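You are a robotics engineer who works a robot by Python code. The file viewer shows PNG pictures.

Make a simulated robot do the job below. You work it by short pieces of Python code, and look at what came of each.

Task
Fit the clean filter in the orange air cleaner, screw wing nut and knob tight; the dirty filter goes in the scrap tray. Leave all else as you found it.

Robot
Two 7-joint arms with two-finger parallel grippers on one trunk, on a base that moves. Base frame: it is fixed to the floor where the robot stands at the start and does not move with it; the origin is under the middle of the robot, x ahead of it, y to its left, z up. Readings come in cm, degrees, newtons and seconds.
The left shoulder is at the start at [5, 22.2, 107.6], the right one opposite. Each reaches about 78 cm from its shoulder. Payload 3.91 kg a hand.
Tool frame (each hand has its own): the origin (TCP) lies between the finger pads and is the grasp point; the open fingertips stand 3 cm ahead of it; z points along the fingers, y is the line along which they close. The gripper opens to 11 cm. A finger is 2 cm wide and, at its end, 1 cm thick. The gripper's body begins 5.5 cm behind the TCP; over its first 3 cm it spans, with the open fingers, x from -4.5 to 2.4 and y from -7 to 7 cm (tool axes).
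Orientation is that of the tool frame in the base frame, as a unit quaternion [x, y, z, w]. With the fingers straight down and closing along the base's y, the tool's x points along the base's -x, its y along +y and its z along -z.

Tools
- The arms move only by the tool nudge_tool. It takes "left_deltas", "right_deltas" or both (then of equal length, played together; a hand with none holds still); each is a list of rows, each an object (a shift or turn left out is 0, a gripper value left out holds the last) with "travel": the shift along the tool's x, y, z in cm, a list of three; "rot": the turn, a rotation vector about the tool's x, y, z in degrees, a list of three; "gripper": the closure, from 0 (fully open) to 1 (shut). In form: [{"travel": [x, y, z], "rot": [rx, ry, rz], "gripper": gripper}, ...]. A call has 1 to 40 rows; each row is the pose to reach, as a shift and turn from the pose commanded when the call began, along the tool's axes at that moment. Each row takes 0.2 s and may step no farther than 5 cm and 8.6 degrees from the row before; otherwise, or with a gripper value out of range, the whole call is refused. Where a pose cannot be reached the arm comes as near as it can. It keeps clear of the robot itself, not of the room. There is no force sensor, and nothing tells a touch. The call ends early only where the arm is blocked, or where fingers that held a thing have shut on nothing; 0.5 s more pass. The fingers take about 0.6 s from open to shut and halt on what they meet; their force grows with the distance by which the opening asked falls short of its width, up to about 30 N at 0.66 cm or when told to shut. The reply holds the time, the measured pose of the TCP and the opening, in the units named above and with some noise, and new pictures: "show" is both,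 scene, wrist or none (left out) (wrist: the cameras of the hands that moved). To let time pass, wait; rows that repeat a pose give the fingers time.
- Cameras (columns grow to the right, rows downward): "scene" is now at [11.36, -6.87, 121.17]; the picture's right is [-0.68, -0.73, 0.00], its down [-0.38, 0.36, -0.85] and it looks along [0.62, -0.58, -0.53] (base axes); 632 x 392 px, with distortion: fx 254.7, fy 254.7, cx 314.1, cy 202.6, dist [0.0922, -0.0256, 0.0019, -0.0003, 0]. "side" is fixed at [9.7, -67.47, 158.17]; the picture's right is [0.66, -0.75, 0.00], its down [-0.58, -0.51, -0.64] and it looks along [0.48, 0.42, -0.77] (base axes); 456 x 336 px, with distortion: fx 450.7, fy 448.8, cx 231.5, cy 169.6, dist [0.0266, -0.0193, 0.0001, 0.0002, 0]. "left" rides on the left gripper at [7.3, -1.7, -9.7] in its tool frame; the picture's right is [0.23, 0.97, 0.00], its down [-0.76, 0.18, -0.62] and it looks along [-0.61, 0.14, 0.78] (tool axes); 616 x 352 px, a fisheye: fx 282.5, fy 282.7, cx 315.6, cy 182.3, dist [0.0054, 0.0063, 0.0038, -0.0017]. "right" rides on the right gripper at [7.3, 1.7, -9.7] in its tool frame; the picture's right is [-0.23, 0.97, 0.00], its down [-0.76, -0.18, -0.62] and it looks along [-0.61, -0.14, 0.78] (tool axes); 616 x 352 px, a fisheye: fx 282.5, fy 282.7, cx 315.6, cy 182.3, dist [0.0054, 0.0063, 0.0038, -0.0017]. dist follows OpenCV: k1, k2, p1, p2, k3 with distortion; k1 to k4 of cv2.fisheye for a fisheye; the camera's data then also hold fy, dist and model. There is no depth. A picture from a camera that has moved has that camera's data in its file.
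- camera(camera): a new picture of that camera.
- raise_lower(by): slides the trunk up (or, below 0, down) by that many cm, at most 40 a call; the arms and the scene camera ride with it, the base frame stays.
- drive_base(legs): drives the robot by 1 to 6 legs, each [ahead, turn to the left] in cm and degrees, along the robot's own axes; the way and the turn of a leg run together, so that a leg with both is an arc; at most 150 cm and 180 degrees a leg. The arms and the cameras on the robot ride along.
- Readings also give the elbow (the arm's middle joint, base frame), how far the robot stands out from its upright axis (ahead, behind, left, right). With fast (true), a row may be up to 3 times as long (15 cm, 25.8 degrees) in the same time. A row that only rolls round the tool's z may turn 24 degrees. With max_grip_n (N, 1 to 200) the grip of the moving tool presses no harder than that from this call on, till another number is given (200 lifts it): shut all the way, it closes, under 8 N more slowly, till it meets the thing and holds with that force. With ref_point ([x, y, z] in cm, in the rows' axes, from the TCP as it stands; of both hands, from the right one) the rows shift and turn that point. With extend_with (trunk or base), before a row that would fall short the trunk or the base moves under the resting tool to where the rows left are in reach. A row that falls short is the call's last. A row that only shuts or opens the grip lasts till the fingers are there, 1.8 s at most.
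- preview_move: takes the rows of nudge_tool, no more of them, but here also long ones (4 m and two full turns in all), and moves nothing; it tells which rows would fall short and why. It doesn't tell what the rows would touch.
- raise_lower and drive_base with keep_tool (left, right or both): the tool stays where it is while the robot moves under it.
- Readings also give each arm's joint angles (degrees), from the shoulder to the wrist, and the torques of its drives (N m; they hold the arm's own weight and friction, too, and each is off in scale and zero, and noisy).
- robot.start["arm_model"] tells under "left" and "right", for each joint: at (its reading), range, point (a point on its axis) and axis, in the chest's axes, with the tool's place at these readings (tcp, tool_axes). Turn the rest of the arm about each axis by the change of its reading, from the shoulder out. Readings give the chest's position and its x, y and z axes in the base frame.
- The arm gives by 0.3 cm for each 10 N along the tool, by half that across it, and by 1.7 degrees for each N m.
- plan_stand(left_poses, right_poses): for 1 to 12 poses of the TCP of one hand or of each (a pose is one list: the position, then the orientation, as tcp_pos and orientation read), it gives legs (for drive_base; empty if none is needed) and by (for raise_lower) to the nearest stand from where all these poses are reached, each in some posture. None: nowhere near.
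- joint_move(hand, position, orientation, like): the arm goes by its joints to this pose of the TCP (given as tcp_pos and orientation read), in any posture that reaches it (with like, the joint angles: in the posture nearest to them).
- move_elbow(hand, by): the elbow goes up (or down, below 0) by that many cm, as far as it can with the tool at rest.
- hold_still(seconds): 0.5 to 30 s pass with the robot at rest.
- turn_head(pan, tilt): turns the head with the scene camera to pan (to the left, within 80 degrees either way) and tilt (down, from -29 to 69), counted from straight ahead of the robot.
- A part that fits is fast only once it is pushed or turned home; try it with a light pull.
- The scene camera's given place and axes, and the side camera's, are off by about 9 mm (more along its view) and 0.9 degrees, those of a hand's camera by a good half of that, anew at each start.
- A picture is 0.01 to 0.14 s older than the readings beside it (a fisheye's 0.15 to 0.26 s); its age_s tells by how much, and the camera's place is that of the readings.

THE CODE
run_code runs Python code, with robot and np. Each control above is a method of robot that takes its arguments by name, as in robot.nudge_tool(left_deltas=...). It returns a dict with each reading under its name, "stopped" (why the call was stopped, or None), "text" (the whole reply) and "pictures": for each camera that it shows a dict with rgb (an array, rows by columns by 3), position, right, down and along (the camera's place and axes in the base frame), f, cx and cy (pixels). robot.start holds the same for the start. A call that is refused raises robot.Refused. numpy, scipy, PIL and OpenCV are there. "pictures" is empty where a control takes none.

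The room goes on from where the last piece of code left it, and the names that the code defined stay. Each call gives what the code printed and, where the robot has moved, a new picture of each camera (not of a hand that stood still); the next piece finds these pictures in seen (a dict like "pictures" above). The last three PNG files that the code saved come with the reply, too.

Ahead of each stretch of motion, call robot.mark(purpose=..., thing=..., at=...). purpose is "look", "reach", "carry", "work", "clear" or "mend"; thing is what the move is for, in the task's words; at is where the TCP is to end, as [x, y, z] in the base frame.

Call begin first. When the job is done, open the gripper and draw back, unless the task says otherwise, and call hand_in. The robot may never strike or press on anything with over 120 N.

Request:
begin()

```text
The code runs in /workdir/runs/start0.
time_s: 0.0
left_tcp_pos: [39.91, -5.81, 109.84]
left_orientation: [0.0, 1.0, 0.0, 0.0]
left_grip_width: 10.98
left_joint angles: [115.0, 0.6, -80.9, 72.4, -68.2, 105.5, -103.1]
left_joint torques: [12.75, 2.66, 5.83, -2.22, -0.15, 0.08, 0.07]
left_elbow: [32.24, 20.55, 120.59]
right_tcp_pos: [31.16, -34.66, 104.96]
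right_orientation: [0.0, 1.0, 0.001, -0.001]
right_grip_width: 11.02
right_joint angles: [-3.6, 108.7, 27.5, 119.0, -61.9, 100.2, -143.3]
right_joint torques: [4.47, 7.8, 4.57, -2.23, -0.07, 0.08, -0.02]
right_elbow: [7.26, -50.19, 117.88]
trunk travel left (down, up): [-31.8, 16.5]
robot x, y, heading: [-0.2, 0.1, 0.1]
stands out: [44.4, 29.3, 29.3, 57.2]
chest position: [-0.03, 0.11, 107.56]
chest axes: [[1.0, 0.0, 0.0], [0.0, 1.0, 0.0], [0.0, 0.0, 1.0]]
head pan, tilt: [-43.1, 31.7]
at 0 s; pictures: scene, right, left, side
```

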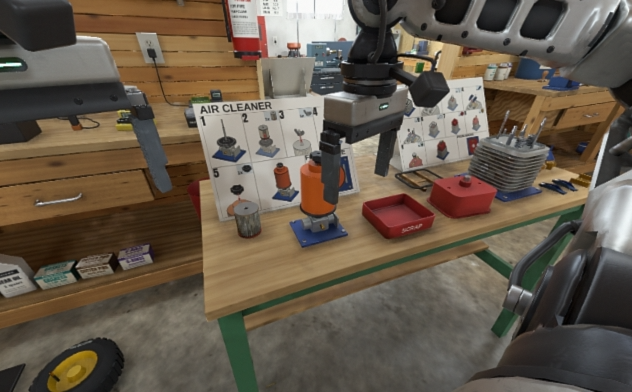

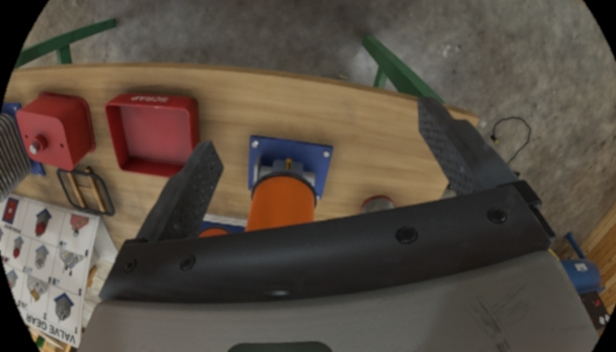

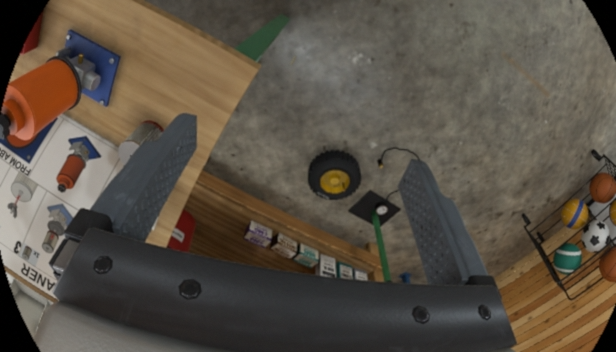

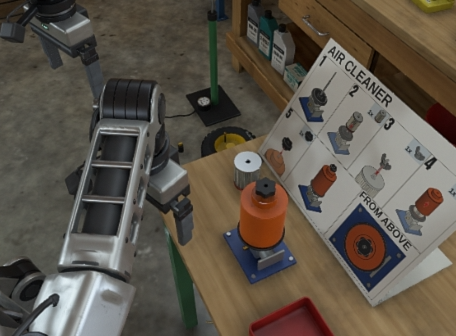

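```python
from PIL import Image
import cv2, json
S=robot.start
print(S.keys())
for k,p in S['pictures'].items():
    print(k,{a:b for a,b in p.items() if a!='rgb'})
def up(rgb,box=None,s=4,name='a.png'):
    im=Image.fromarray(np.asarray(rgb).astype(np.uint8))
    if box: im=im.crop(box)
    im=im.resize((int(im.width*s),int(im.height*s)),Image.BICUBIC); im.save(name)
P=S['pictures']
up(P['side']['rgb'],(200,30,456,336),4,'a.png')
up(P['scene']['rgb'],(180,80,460,270),5,'b.png')
print(S['arm_model'])
```

```text
dict_keys(['stopped', 'text', 'time_s', 'left_tcp_pos', 'left_orientation', 'left_grip_width', 'left_joint angles', 'left_joint torques', 'left_elbow', 'right_tcp_pos', 'right_orientation', 'right_grip_width', 'right_joint angles', 'right_joint torques', 'right_elbow', 'trunk travel left (down, up)', 'robot x, y, heading', 'stands out', 'chest position', 'chest axes', 'head pan, tilt', 'pictures', 'arm_model'])
scene {'position': array([ 11.36,  -6.87, 121.17]), 'right': array([-0.6827, -0.7307,  0.    ]), 'down': array([-0.3837,  0.3585, -0.851 ]), 'along': array([ 0.6219, -0.581 , -0.5251]), 'f': 254.7, 'cx': 314.1, 'cy': 202.6, 'fy': 254.7, 'dist': array([ 0.0922, -0.0256,  0.0019, -0.0003,  0.    ]), 'model': 'radial', 'age_s': 0.031}
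right {'position': array([ 23.68, -32.93, 114.62]), 'right': array([ 2.287e-01,  9.735e-01, -8.000e-04]), 'down': array([ 0.7613, -0.1784,  0.6234]), 'along': array([ 0.6067, -0.1432, -0.7819]), 'f': 282.5, 'cx': 315.6, 'cy': 182.3, 'fy': 282.7, 'dist': array([ 0.0054,  0.0063,  0.0038, -0.0017]), 'model': 'fisheye', 'age_s': 0.211}
left {'position': array([ 32.62,  -7.43, 119.59]), 'right': array([-2.278e-01,  9.737e-01, -4.000e-04]), 'down': array([0.7618, 0.1784, 0.6228]), 'along': array([ 0.6065,  0.1416, -0.7824]), 'f': 282.5, 'cx': 315.6, 'cy': 182.3, 'fy': 282.7, 'dist': array([ 0.0054,  0.0063,  0.0038, -0.0017]), 'model': 'fisheye', 'age_s': 0.162}
side {'position': array([  9.7 , -67.47, 158.17]), 'right': array([ 0.6605, -0.7509,  0.    ]), 'down': array([-0.5753, -0.506 , -0.6426]), 'along': array([ 0.4825,  0.4244, -0.7662]), 'f': 450.7, 'cx': 231.5, 'cy': 169.6, 'fy': 448.8, 'dist': array([ 0.0266, -0.0193,  0.0001,  0.0002,  0.    ]), 'model': 'radial', 'age_s': 0.105}
{'left': {'at': [114.98, 0.59, -80.94, 72.43, -68.17, 105.52, -103.12], 'range': [[-66.0, 170.0], [-23.0, 147.0], [-147.0, 147.0], [2.0, 144.0], [-164.0, 164.0], [-115.0, 115.0], [-172.0, 172.0]], 'point': [[5.0, 15.78, 0.0], [5.0, 22.22, 0.0], [13.09, 22.32, 3.77], [31.86, 20.56, 12.86], [35.64, 12.53, 16.04], [39.93, -5.85, 21.29], [39.93, -5.85, 15.79]], 'axis': [[0.0, -1.0, 0.0], [-0.4223, 0.0, 0.9064], [-0.9064, -0.0103, -0.4223], [0.4185, -0.1574, -0.8945], [-0.219, 0.9383, -0.2676], [0.9738, 0.2273, 0.0], [0.0, 0.0001, 1.0]], 'slides': [False, False, False, False, False, False, False], 'tcp': [39.93, -5.85, 2.29], 'tool_axes': [[-1.0, -0.0003, 0.0], [-0.0003, 1.0, -0.0001], [0.0, -0.0001, -1.0]]}, 'right': {'at': [-3.61, 108.66, 27.46, 119.01, -61.91, 100.24, -143.25], 'range': [[-66.0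, 170.0], [-23.0, 147.0], [-147.0, 147.0], [2.0, 144.0], [-164.0, 164.0], [-115.0, 115.0], [-172.0, 172.0]], 'point': [[5.0, -15.78, 0.0], [5.0, -22.22, 0.0], [5.18, -30.68, 2.85], [7.43, -50.12, 10.26], [15.62, -46.22, 12.83], [31.06, -34.69, 16.3], [31.06, -34.69, 10.8]], 'axis': [[0.0, -1.0, 0.0], [-0.998, 0.0, 0.063], [0.0202, -0.9474, 0.3193], [-0.4072, 0.2839, 0.8681], [0.7888, 0.5885, 0.1775], [-0.5979, 0.8016, -0.0002], [-0.0001, -0.0003, -1.0]], 'slides': [False, False, False, False, False, False, False], 'tcp': [31.06, -34.7, -2.7], 'tool_axes': [[-1.0, 0.0005, 0.0001], [0.0005, 1.0, -0.0003], [-0.0001, -0.0003, -1.0]]}}
at 0 s; pictures: a.png, b.png
```

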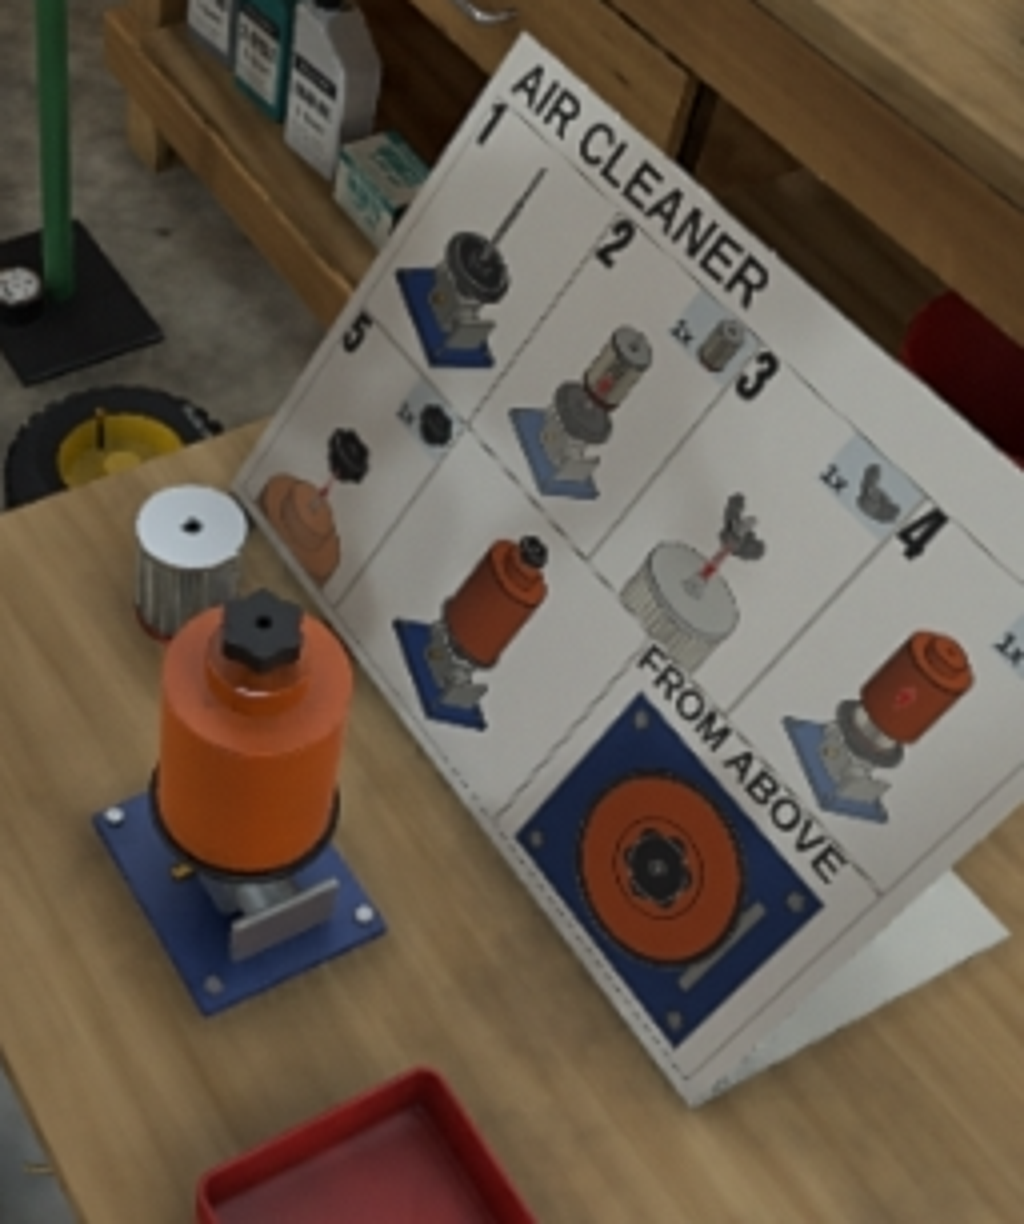

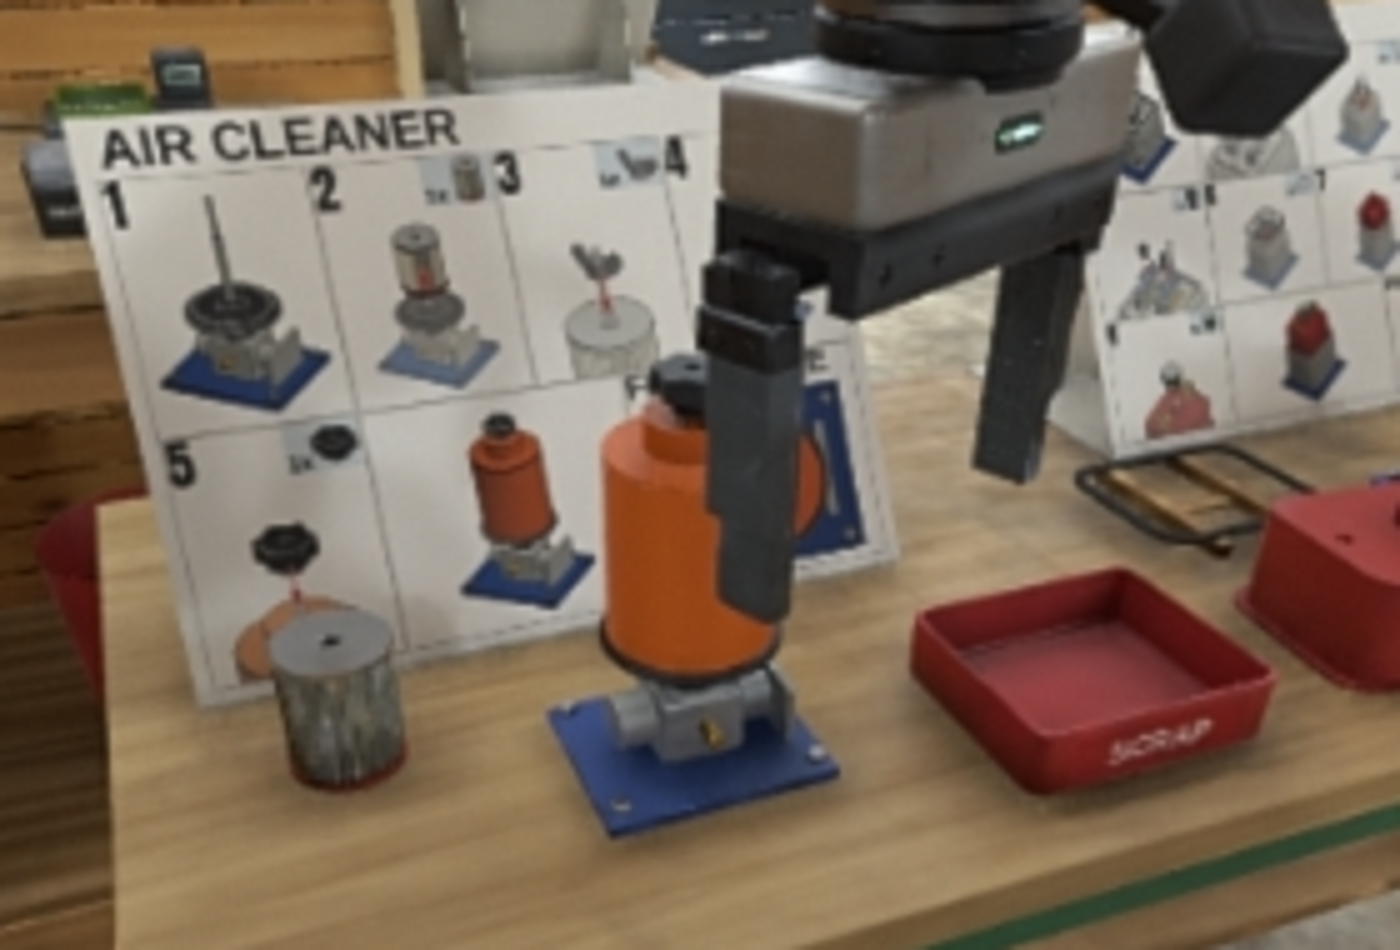

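```python
from scipy.spatial.transform import Rotation as Rot
from scipy.optimize import least_squares
def KD(p): return np.array([[p['f'],0,p['cx']],[0,p['fy'],p['cy']],[0,0,1.]]), np.array(p['dist'],float)
def Rc(p): return np.array([p['right'],p['down'],p['along']]).T
def ray(p,uv):
    K,D=KD(p); a=np.array(uv,float).reshape(-1,1,2)
    if p['model']=='fisheye': n=cv2.fisheye.undistortPoints(a,K,D)
    else: n=cv2.undistortPoints(a,K,D)
    n=n.reshape(-1,2); d=np.c_[n,np.ones(len(n))]@Rc(p).T
    d/=np.linalg.norm(d,axis=1)[:,None]
    return d[0] if np.ndim(uv)==1 else d
def proj(p,X):
    K,D=KD(p); Xc=(np.array(X,float).reshape(-1,3)-p['position'])@Rc(p)
    if p['model']=='fisheye': u,_=cv2.fisheye.projectPoints(Xc.reshape(-1,1,3),np.zeros(3),np.zeros(3),K,D)
    else: u,_=cv2.projectPoints(Xc.reshape(-1,1,3),np.zeros(3),np.zeros(3),K,D)
    u=u.reshape(-1,2)
    return u[0] if np.ndim(X)==1 else u
def tri(obs):
    A=np.zeros((3,3));b=np.zeros(3)
    for p,uv in obs:
        d=ray(p,uv);M=np.eye(3)-np.outer(d,d);A+=M;b+=M@p['position']
    X=np.linalg.solve(A,b)
    return X,[np.round(proj(p,X)-uv,1) for p,uv in obs]
def onz(p,uv,z):
    d=ray(p,uv); 
    if d.ndim==1: return p['position']+d*(z-p['position'][2])/d[2]
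    return p['position']+d*((z-p['position'][2])/d[:,2])[:,None]
np.set_printoptions(precision=2,suppress=True)
sd=lambda u,v:(200+(u+.5)/4-.5,30+(v+.5)/4-.5)
sc=lambda u,v:(180+(u+.5)/5-.5,80+(v+.5)/5-.5)
print('filter hole',tri([(P['side'],sd(192,525)),(P['scene'],sc(331,641))]))
print('knob hole',tri([(P['side'],sd(263,622)),(P['scene'],sc(692,368))]))
print('bolt near-left',tri([(P['side'],sd(114,817)),(P['scene'],sc(621,803))]))
print('bolt near-right',tri([(P['side'],sd(213,985)),(P['scene'],sc(817,752))]))
print('plate near-left',tri([(P['side'],sd(94,817)),(P['scene'],sc(612,832))]))
print('plate near-right',tri([(P['side'],sd(207,1012)),(P['scene'],sc(839,767))]))
print('tray far-left',tri([(P['side'],sd(422,1070)),(P['scene'],sc(915,612))]))
print('tray near-left',tri([(P['side'],sd(200,1185)),(P['scene'],sc(1042,738))]))
print('board top-left',tri([(P['side'],sd(524,32)),(P['scene'],sc(65,120))]))
print('board bottom-right',tri([(P['side'],sd(692,1105)),(P['scene'],sc(901,559))]))
print('board bottom-left',tri([(P['side'],sd(231,487)),(P['scene'],sc(198,708))]))
up(P['right']['rgb'],(80,40,460,280),3.5,'a.png')
up(P['left']['rgb'],(0,0,300,300),4,'b.png')
```

```text
filter hole (array([ 57.99, -29.5 ,  88.76]), [array([ 0.4, -2.9]), array([2. , 1.7])])
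knob hole (array([ 47.05, -41.98, 101.78]), [array([ 0.7, -4. ]), array([2.3, 2.1])])
bolt near-left (array([ 44.97, -35.88,  83.28]), [array([ 1.2, -3.7]), array([2.6, 2.1])])
bolt near-right (array([ 41.35, -45.19,  83.26]), [array([ 1.6, -4.2]), array([2.7, 2.1])])
plate near-left (array([ 44.57, -34.87,  82.5 ]), [array([ 1. , -3.1]), array([2.2, 1.8])])
plate near-right (array([ 40.37, -45.68,  82.68]), [array([ 1.6, -4.1]), array([2.7, 2. ])])
tray far-left (array([ 43.28, -55.04,  85.97]), [array([ 1.9, -5.7]), array([3.2, 2.3])])
tray near-left (array([ 33.26, -51.18,  85.53]), [array([ 2.3, -4.8]), array([3.2, 2.2])])
board top-left (array([ 80.02, -31.2 , 107.77]), [array([-0.3, -3.3]), array([2.2, 2.2])])
board bottom-right (array([ 51.2 , -64.25,  82.46]), [array([ 1.4, -4.8]), array([2.3, 1.7])])
board bottom-left (array([ 66.07, -25.84,  82.48]), [array([ 0.3, -3. ]), array([2.2, 1.7])])
at 0 s; pictures: a.png, b.png
```

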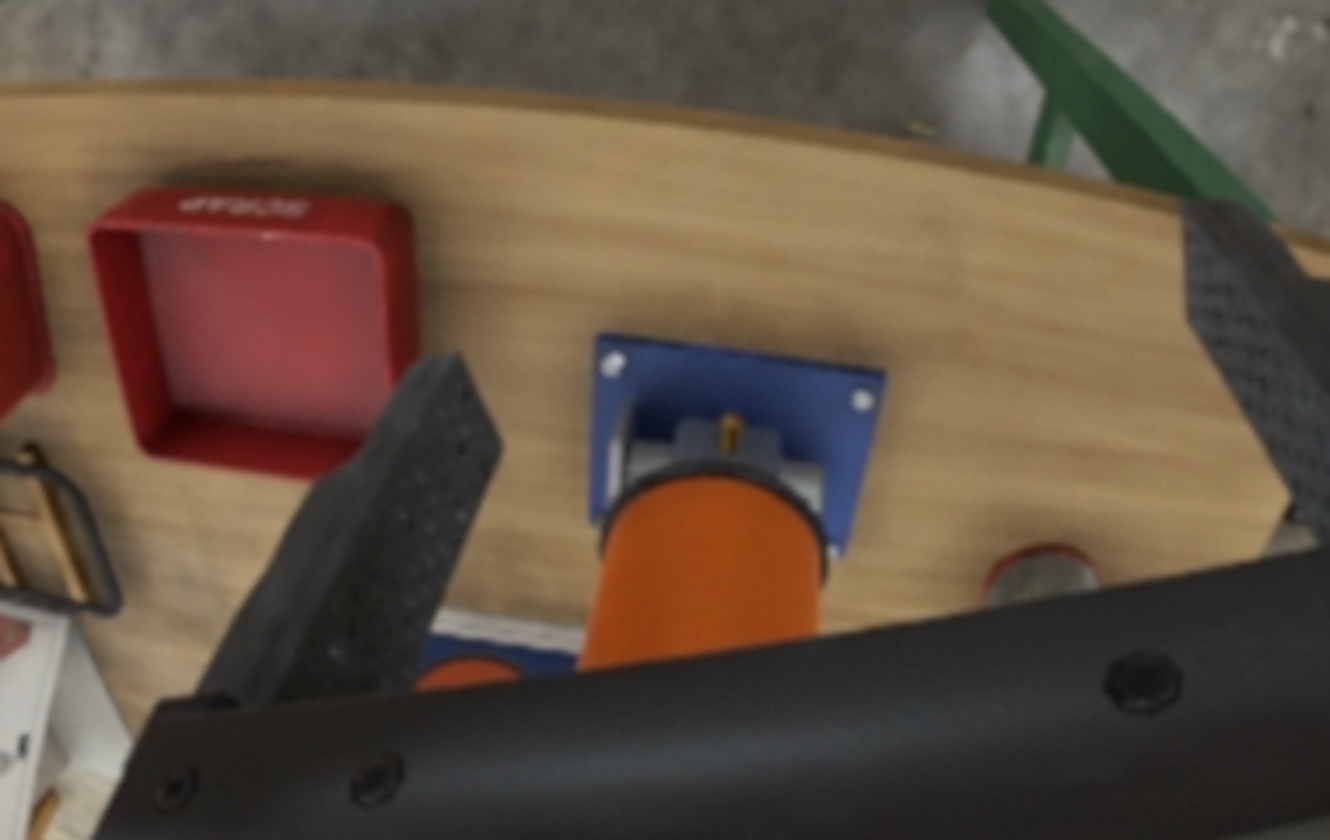

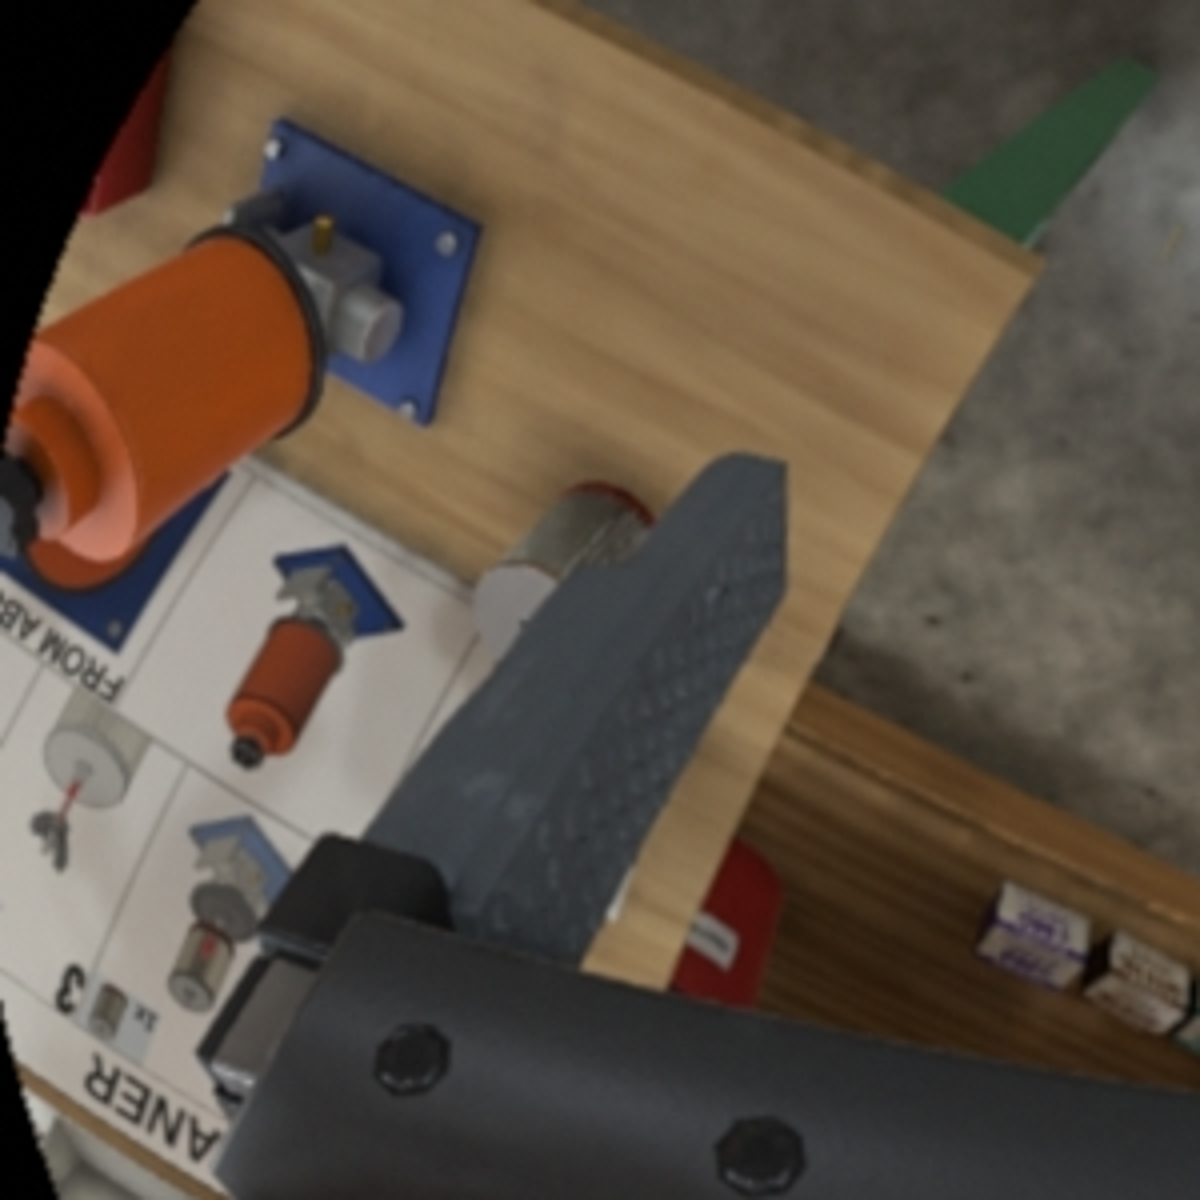

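```python
def avg(cam,n=4):
    rs=[robot.camera(camera=cam) for _ in range(n)]
    p=dict(rs[-1]['pictures'][cam]); p['rgb']=np.mean([r['pictures'][cam]['rgb'].astype(float) for r in rs],0)
    for k in ('position','right','down','along'): p[k]=np.mean([r['pictures'][cam][k] for r in rs],0)
    p['cam']=cam
    for h in ('left','right'):
        if h+'_tcp_pos' in rs[0]:
            p[h+'_t']=np.mean([r[h+'_tcp_pos'] for r in rs],0); p[h+'_R']=Rot.from_quat([r[h+'_orientation'] for r in rs]).mean().as_matrix(); p[h+'_w']=np.mean([r[h+'_grip_width'] for r in rs])
    p['rs']=[{k:v for k,v in r.items() if k!='pictures'} for r in rs]
    return p
V0={c:avg(c) for c in ('scene','side','right','left')}
print(V0['right']['rs'][0]['text'])
for r in V0['right']['rs']: print({k:v for k,v in r.items() if k.startswith('right')})
from PIL import ImageDraw
def show(p,box,s,name,pts=None,lines=None,gain=1.0,gamma=1.0,grid=0):
    a=np.clip(255*(np.asarray(p['rgb'],float)/255)**gamma*gain,0,255).astype(np.uint8)
    im=Image.fromarray(a).crop(box); im=im.resize((int(im.width*s),int(im.height*s)),Image.BICUBIC)
    d=ImageDraw.Draw(im); T=lambda u:((u[0]-box[0]+.5)*s-.5,(u[1]-box[1]+.5)*s-.5)
    if grid:
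        for u in range((box[0]//grid+1)*grid,box[2],grid):
            x=T((u,0))[0]; d.line([(x,0),(x,8)],fill=(255,255,0)); d.text((x+2,8),str(u),fill=(255,255,0))
        for v in range((box[1]//grid+1)*grid,box[3],grid):
            y=T((0,v))[1]; d.line([(0,y),(8,y)],fill=(255,255,0)); d.text((10,y-5),str(v),fill=(255,255,0))
    if pts is not None:
        for u in np.reshape(pts,(-1,2)):
            x,y=T(u); d.ellipse([x-2,y-2,x+2,y+2],fill=(0,255,0))
    for L in (lines or []):
        d.line([T(u) for u in L],fill=(0,255,255),width=1)
    im.save(name); return im
def fingers(t,R,w):
    Ls=[]
    for sg in (1,-1):
        y0=sg*w/2;y1=sg*(w/2+1)
        Ls.append(np.array([[1,y0,-5.5],[1,y0,0],[1,y0,3],[-1,y0,3],[-1,y0,0],[-1,y0,-5.5]]))
        Ls.append(np.array([[1,y0,3],[1,y1,3],[-1,y1,3],[-1,y0,3]]))
    return [t+L@R.T for L in Ls]
tr=np.array(S['right_tcp_pos']);Rr=Rot.from_quat(S['right_orientation']).as_matrix()
tl=np.array(S['left_tcp_pos']);Rl=Rot.from_quat(S['left_orientation']).as_matrix()
F=fingers(tr,Rr,11)+fingers(tl,Rl,11)
show(V0['right'],(100,70,560,280),3,'a.png',lines=[proj(V0['right'],L) for L in F[:4]],gamma=.7,grid=20)
show(V0['scene'],(110,90,420,260),5,'b.png',lines=[proj(V0['scene'],L) for L in F],gamma=.7,grid=20)
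show(V0['side'],(20,20,240,260),5,'c.png',lines=[proj(V0['side'],L) for L in F],gamma=.7,grid=20)
```

```text
taken
{}
{}
{}
{}
at 0 s; pictures: a.png, b.png, c.png
```

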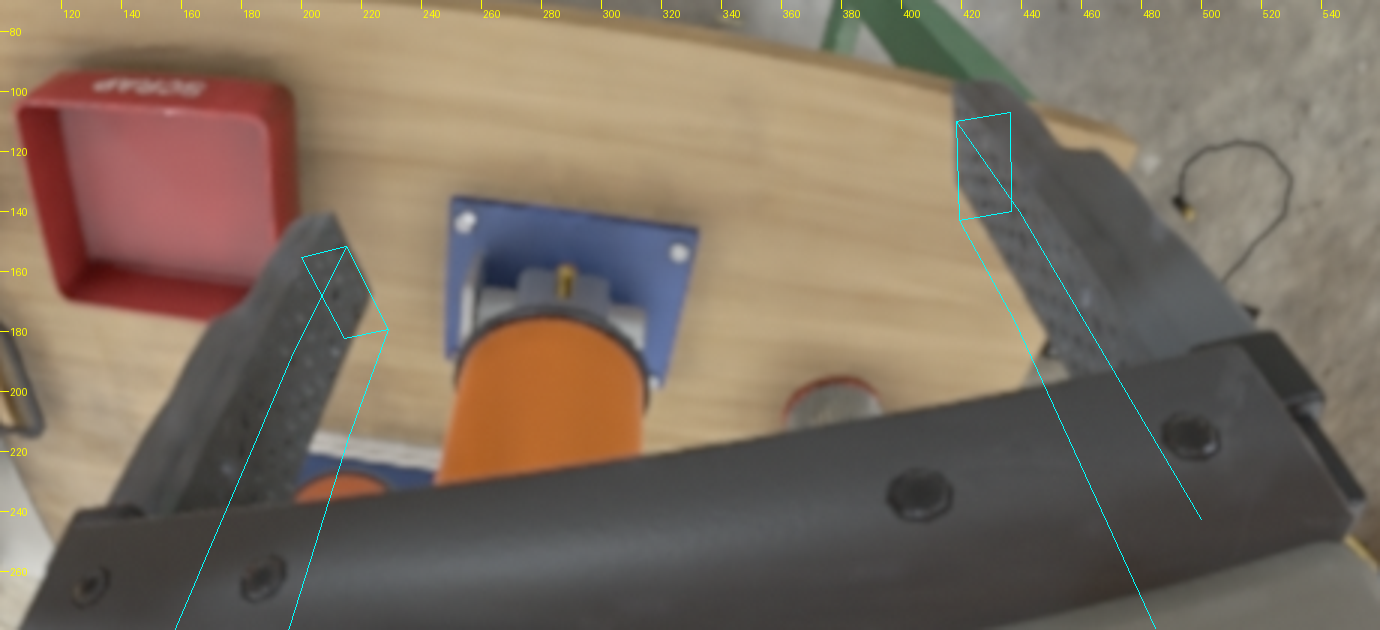

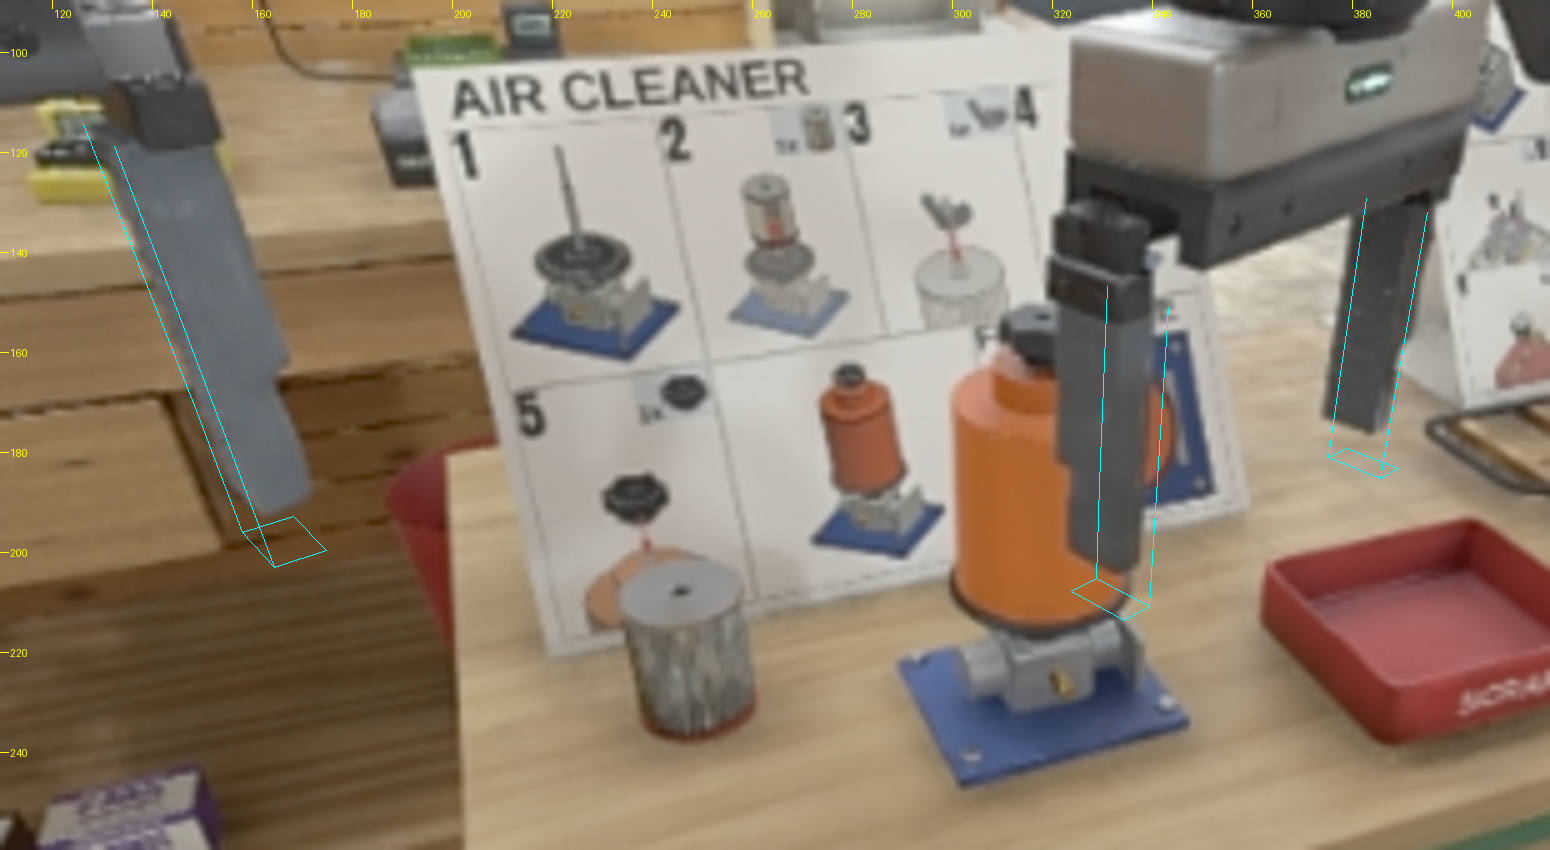

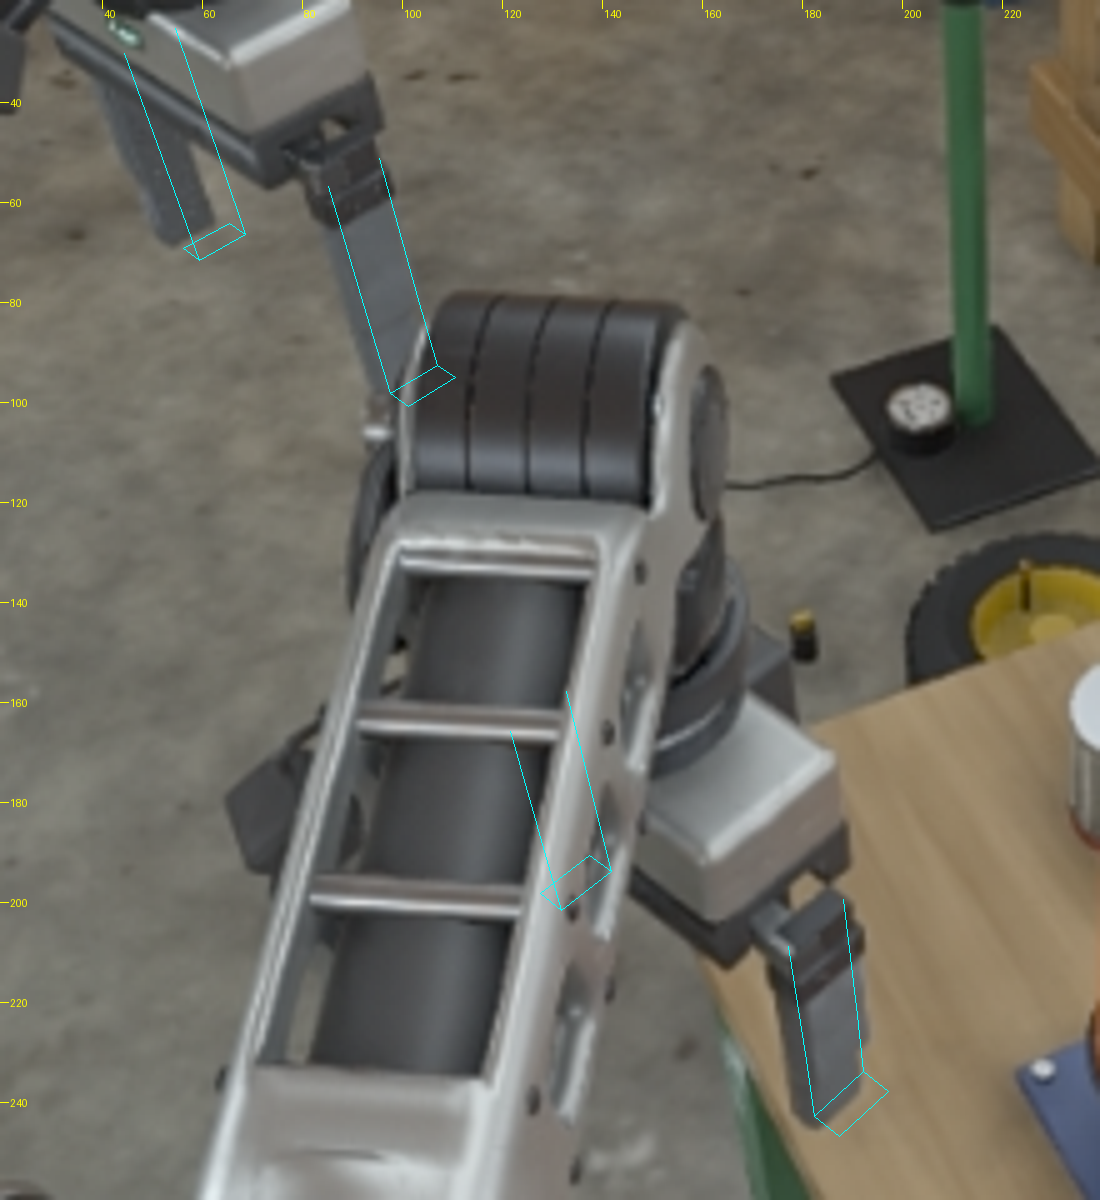

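```python
def montage(items,name,s=10,half=16,cols=4,gamma=.7):
    ims=[]
    for p,uv in items:
        u,v=int(round(uv[0])),int(round(uv[1]))
        im=show(p,(u-half,v-half,u+half,v+half),s,'tmp.jpg',pts=[uv],gamma=gamma,grid=5); ims.append(im)
    W=2*half*s; rows=(len(ims)+cols-1)//cols
    M=Image.new('RGB',(cols*(W+4),rows*(W+4)))
    for i,im in enumerate(ims): M.paste(im,((i%cols)*(W+4),(i//cols)*(W+4)))
    M.save(name)
r0,l0,c0,s0=V0['right'],V0['left'],V0['scene'],V0['side']
montage([(r0,(210.5,140.7)),(r0,(223,167)),(r0,(417.3,97.3)),(r0,(418.7,130.5)),
 (l0,(196.3,115.3)),(l0,(196.3,148)),(l0,(413,158.5)),(l0,(401,185)),
 (c0,(374.3,172.3)),(c0,(384.5,176.3)),(c0,(334,204)),(c0,(161,193))],'a.png')
montage([(r0,(254.6,143.3)),(r0,(325.8,153.7)),(r0,(250.5,135.7)),(r0,(332.3,146.3)),
 (l0,(67.6,36.8)),(l0,(111.3,60.3)),(l0,(101.5,102)),(l0,(119.6,57)),
 (s0,sd(114,817)),(s0,sd(213,985)),(s0,sd(364,914)),(s0,(183,244.5)),
 (c0,sc(621,803)),(c0,sc(817,752)),(c0,sc(568,709)),(s0,(54,68.5))],'b.png')
```

```text
at 0 s; pictures: a.png, b.png
```

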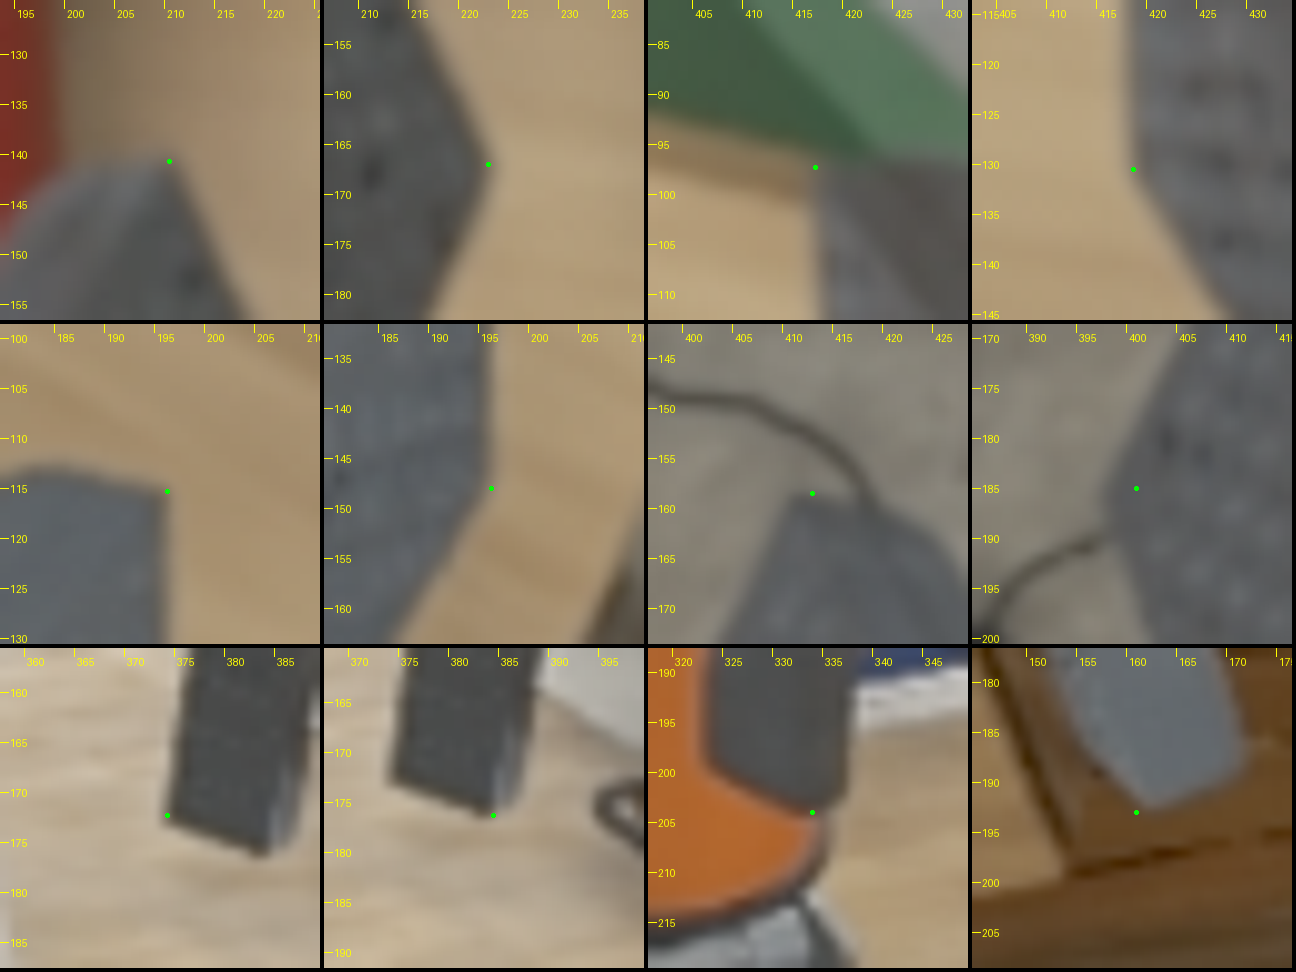

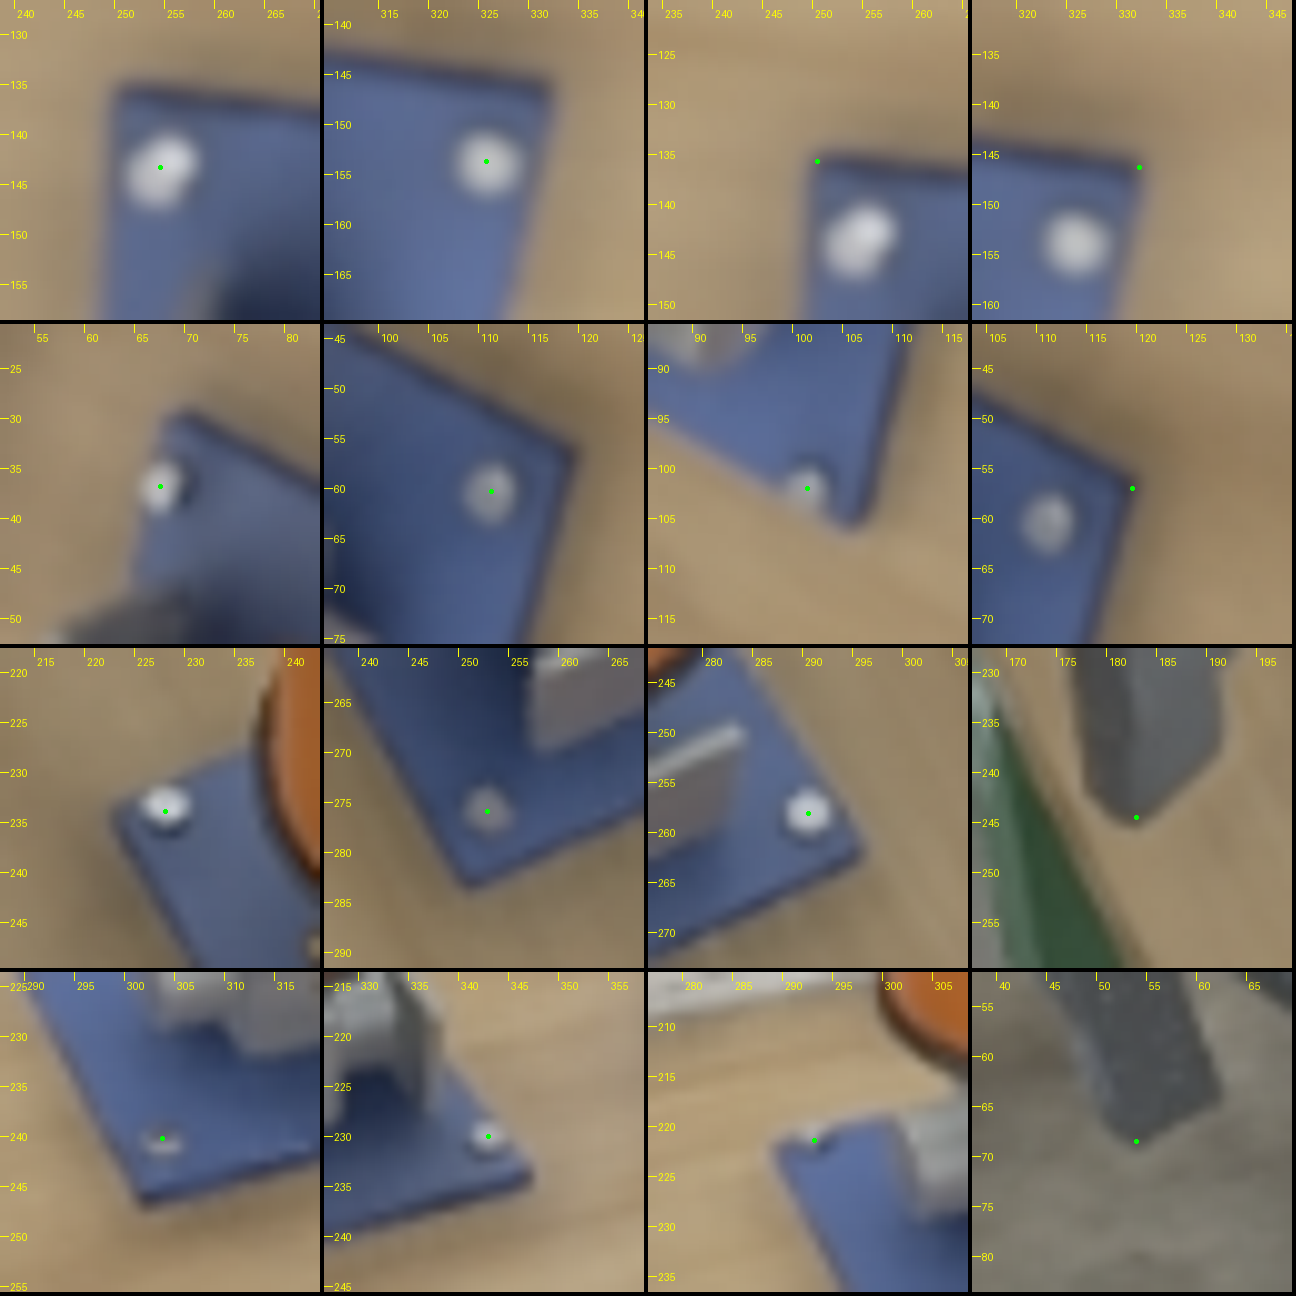

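```python
for p in V0.values():
    p['right_t'],p['right_R'],p['right_w']=tr,Rr,11.0
    p['left_t'],p['left_R'],p['left_w']=tl,Rl,11.0
CAMS=['scene','side','right','left']
CAL={c:np.zeros(6) for c in CAMS}
def cor(p,cal=None):
    e=(cal or CAL)[p['cam']]; R=Rc(p); U,_,Vt=np.linalg.svd(R); R=U@Vt
    R2=R@Rot.from_rotvec(np.radians(e[3:])).as_matrix()
    q=dict(p); q['position']=p['position']+R@e[:3]; q['right'],q['down'],q['along']=R2.T
    return q
rt=lambda u,v:(80+(u+.5)/3.5-.5,40+(v+.5)/3.5-.5)
lt=lambda u,v:((u+.5)/4-.5,(v+.5)/4-.5)
OBS=[ # name, picture, uv, sigma
('fh',s0,sd(192,525),.5),('fh',c0,sc(331,641),.5),
('kh',s0,sd(263,622),.5),('kh',c0,sc(692,368),.5),
('bNL',s0,(228.1,233.4),.5),('bNL',c0,(303.8,239.8),.5),('bNL',r0,(325.9,154),.6),('bNL',l0,(110.9,60.7),.6),
('bNR',s0,(252.9,275.6),.5),('bNR',c0,(343,229.6),.5),('bNR',r0,(254.3,144),.6),('bNR',l0,(67.3,37.1),.6),
('bFL',c0,(293,220.7),.6),('bFL',l0,(101.3,102.2),.6),('bFR',s0,(290.6,257.7),.5),
('pNL',s0,(222.6,234.6),.8),('pNL',c0,(301.9,247.3),.7),('pNL',r0,(332.5,145.3),.7),('pNL',l0,(120.2,55.8),.7),
('pNR',s0,(251,284),.7),('pNR',c0,(347.5,234.8),.7),('pNR',r0,(250.3,134.6),.7),('pNR',l0,(70.3,28.6),.8),
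('pFL',c0,(288.6,222.5),.8),('pFL',l0,(107.6,105),.8),
('boTL',s0,sd(524,32),.8),('boTL',c0,sc(65,120),.8),
('boBR',s0,sd(692,1105),1),('boBR',c0,sc(901,559),1),
('boBL',s0,sd(231,487),1.5),('boBL',c0,sc(198,708),1.5),
('tabNL',c0,(205,314),1.5),('tabNL',l0,lt(1033,277),1.5),('tabNL',r0,(478.5,123),2),
]
TOBS=[ # hand, (sx, sy), picture, uv, sigma : inner tip corners
('right',(1,-1),r0,(210.6,140.3),.6),('right',(-1,-1),r0,(223.8,167),.7),('right',(1,1),r0,(417.2,97),.8),('right',(-1,1),r0,(418.5,130.7),.7),
('left',(1,-1),l0,(196.3,115.2),.6),('left',(-1,-1),l0,(196.2,148),.7),('left',(1,1),l0,(410.7,158.2),.6),('left',(-1,1),l0,(397.5,185.5),.7),
('right',(-1,-1),c0,(373.6,173),.6),('right',(1,-1),c0,(384,176.7),.8),
('left',(-1,1),s0,(62.7,64.7),.8),('left',(1,1),s0,(53.7,69.5),1.),
]
def bundle(extra=None,verbose=True):
    global CAL,PTS,TIP
    names=sorted({o[0] for o in OBS}); X0=[]
    for n in names:
        ob=[(cor(o[1]),o[2]) for o in OBS if o[0]==n]
        X0.append(tri(ob)[0] if len(ob)>1 else onz(ob[0][0],ob[0][1],83))
    def unpack(x):
        return {c:x[6*i:6*i+6] for i,c in enumerate(CAMS)},x[24:27],{n:x[27+3*i:30+3*i] for i,n in enumerate(names)}
    def res(x,det=False):
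        cal,tip,pts=unpack(x); r=[]; cache={}; D=[]
        def C(p):
            if id(p) not in cache: cache[id(p)]=cor(p,cal)
            return cache[id(p)]
        for n,p,uv,s in OBS:
            e=proj(C(p),pts[n])-uv; r+=list(e/s); D.append((n,p['cam'],e))
        for h,(sx,sy),p,uv,s in TOBS:
            X=p[h+'_t']+p[h+'_R']@np.array([sx*tip[0],sy*(p[h+'_w']/2+tip[1]),tip[2]])
            e=proj(C(p),X)-uv; r+=list(e/s); D.append((h+str((sx,sy)),p['cam'],e))
        for c in CAMS:
            k=1 if c in('scene','side') else .55
            r+=list(cal[c]/(k*np.array([.5,.5,.8,.55,.55,.55])))
        r+=list((tip-[1,0,3])/[.1,.05,.25])
        b=[pts[k] for k in('bNL','bNR','bFR','bFL')]
        r+=[(q[2]-b[0][2])/.02 for q in b[1:]]+list((b[0]+b[2]-b[1]-b[3])[:2]/.02)+[np.dot(b[1]-b[0],b[3]-b[0])/10/.02]
        r+=[(pts[k][2]-pts['pNL'][2])/s for k,s in(('pNR',.02),('pFL',.02),('boBR',.2),('boBL',.2),('tabNL',.2))]
        if extra: r+=extra(cal,pts)
        return D if det else np.array(r)
    x0=np.r_[np.concatenate([CAL[c] for c in CAMS]),[1,0,3],np.concatenate(X0)]
    sol=least_squares(res,x0,loss='soft_l1',f_scale=2)
    CAL,TIP,PTS=unpack(sol.x); sdv=np.sqrt(np.diag(np.linalg.pinv(sol.jac.T@sol.jac))); _,_,SP=unpack(sdv)
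    if verbose:
        print('cost',sol.cost,'tip',TIP)
        for c in CAMS: print(c,CAL[c])
        for n in names: print(n,PTS[n],SP[n])
        for d in res(sol.x,True):
            if np.abs(d[2]).max()>1: print(d)
bundle()
print(np.mean([PTS[k] for k in('bNL','bNR','bFR','bFL')],0))
```

```text
cost 19.423627630088987 tip [0.95 0.03 2.8 ]
scene [-0.03  0.4   0.12 -0.95  0.53  0.37]
side [ 0.29  0.02  0.08 -0.08  0.43  0.02]
right [ 0.1   0.81  0.12  0.17  0.33 -0.27]
left [ 0.54 -0.5   0.47 -0.25 -0.02 -0.18]
bFL [ 53.18 -39.33  81.52] [0.25 0.17 0.37]
bFR [ 49.35 -48.77  81.52] [0.24 0.21 0.37]
bNL [ 45.63 -36.27  81.52] [0.19 0.14 0.37]
bNR [ 41.8  -45.71  81.52] [0.18 0.19 0.37]
boBL [ 67.45 -26.18  80.34] [0.52 0.3  0.43]
boBR [ 51.8  -65.25  80.34] [0.35 0.36 0.43]
boTL [ 81.2  -31.9  106.52] [0.55 0.22 0.38]
fh [ 58.98 -29.92  87.04] [0.31 0.14 0.39]
kh [ 47.58 -42.56 100.52] [0.21 0.17 0.28]
pFL [ 54.32 -38.89  80.32] [0.3  0.24 0.39]
pNL [ 45.16 -35.19  80.32] [0.2  0.14 0.39]
pNR [ 40.72 -46.17  80.32] [0.18 0.2  0.39]
tabNL [ 44.79 -12.45  80.24] [0.27 0.18 0.42]
('tabNL', 'scene', array([-0.53, -1.93]))
('tabNL', 'right', array([ 1.07, -4.83]))
[ 47.49 -42.52  81.52]
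at 0 s; pictures: none, as the robot has not moved
```

```python
OBS=[o for o in OBS if not(o[0]=='tabNL' and o[1] is r0)]
bundle(verbose=False); print(PTS['kh'],PTS['fh'],PTS['pNL'],TIP,CAL)
def circ(c,r,z,n=60):
    a=np.linspace(0,2*np.pi,n); return np.c_[c[0]+r*np.cos(a),c[1]+r*np.sin(a),np.full(n,z)]
def top(p,c,z,half,name=None,n=600,gamma=.6,rings=()):
    # plan view on plane z: up = +x, left = +y
    g=np.linspace(half,-half,n); X,Y=np.meshgrid(g,g,indexing='ij')
    uv=proj(cor(p),np.c_[c[0]+X.ravel(),c[1]+Y.ravel(),np.full(n*n,z)]).reshape(n,n,2).astype(np.float32)
    a=cv2.remap(np.asarray(p['rgb'],np.float32),uv[...,0],uv[...,1],cv2.INTER_CUBIC)
    im=Image.fromarray((255*(np.clip(a,0,255)/255)**gamma).astype(np.uint8)); d=ImageDraw.Draw(im)
    d.line([(n/2-6,n/2),(n/2+6,n/2)],fill=(0,255,0));d.line([(n/2,n/2-6),(n/2,n/2+6)],fill=(0,255,0))
    for r in rings:
        k=r/half*n/2; d.ellipse([n/2-k,n/2-k,n/2+k,n/2+k],outline=(0,255,255))
    if name: im.save(name)
    return im
AX=PTS['kh'][:2].copy()
Ls=[circ(AX,1.7,100.5),circ(AX,2.05,98.4),circ(AX,3.9,96.8),circ(AX,3.9,86.8),circ(PTS['fh'],2.8,PTS['fh'][2]),circ(PTS['fh'],2.8,80.3)]
a=show(s0,(215,135,315,295),7,'tmp.jpg',lines=[proj(cor(s0),L) for L in Ls],gamma=.7)
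b=show(c0,(225,140,355,255),7,'tmp.jpg',lines=[proj(cor(c0),L) for L in Ls],gamma=.7)
def hcat(ims,name):
    M=Image.new('RGB',(sum(i.width for i in ims),max(i.height for i in ims)));x=0
    for i in ims: M.paste(i,(x,0));x+=i.width
    M.save(name); return M
hcat([a,b],'a.png')
top(s0,AX,PTS['kh'][2],3,'b.png',rings=(1.7,))
# commanded pose: position, and roll psi about tool z (clockwise from above)
R0=Rot.from_quat([0,1,0,0]).as_matrix()
Rpsi=lambda psi:R0@Rot.from_euler('z',psi,degrees=True).as_matrix()
CMD={'p':np.array([31.12,-34.65,104.93]),'psi':0.0,'g':0.0}
def rows_for(wps):
    R=Rpsi(CMD['psi']); out=[]
    for p,psi,g in wps:
        d={'travel':[float(v) for v in R.T@(np.array(p)-CMD['p'])],'rot':[0,0,float(psi-CMD['psi'])]}
        if g is not None: d['gripper']=float(g)
        out.append(d)
    return out
r=robot.preview_move(right_deltas=rows_for([([40,-38,108],140,None),([47.5,-42.5,108],280,None),([47.5,-42.5,102],280,None),([47.5,-42.5,102],140,None),([47.5,-42.5,102],0,None),([47.5,-42.5,115],0,None),([47,-23,110],0,None),([47,-23,92],0,None),([44,-28,83],0,None),([59,-30,87],0,None),([47.5,-42.5,108],0,None),([36,-59,87],0,None)]))
print(r['text'])
```

```text
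[ 47.59 -42.56 100.51] [ 58.99 -29.92  87.03] [ 45.16 -35.2   80.34] [0.95 0.03 2.8 ] {'scene': array([-0.02,  0.44,  0.1 , -0.91,  0.52,  0.31]), 'side': array([ 0.29,  0.01,  0.06, -0.09,  0.43,  0.01]), 'right': array([ 0.11,  0.8 ,  0.13,  0.13,  0.28, -0.21]), 'left': array([ 0.54, -0.49,  0.47, -0.2 , -0.01, -0.2 ])}
right hand would fall short: row 6, 10, 11, 12 (row 6: joint 6, 7 at its end (1 is at the shoulder); short by 1.1 cm and 0.0 degrees; another posture of the arm reaches the last pose; with extend_with the robot looks for a place from which the rows are in reach)
at 0 s; pictures: scene, side, a.png, b.png
```

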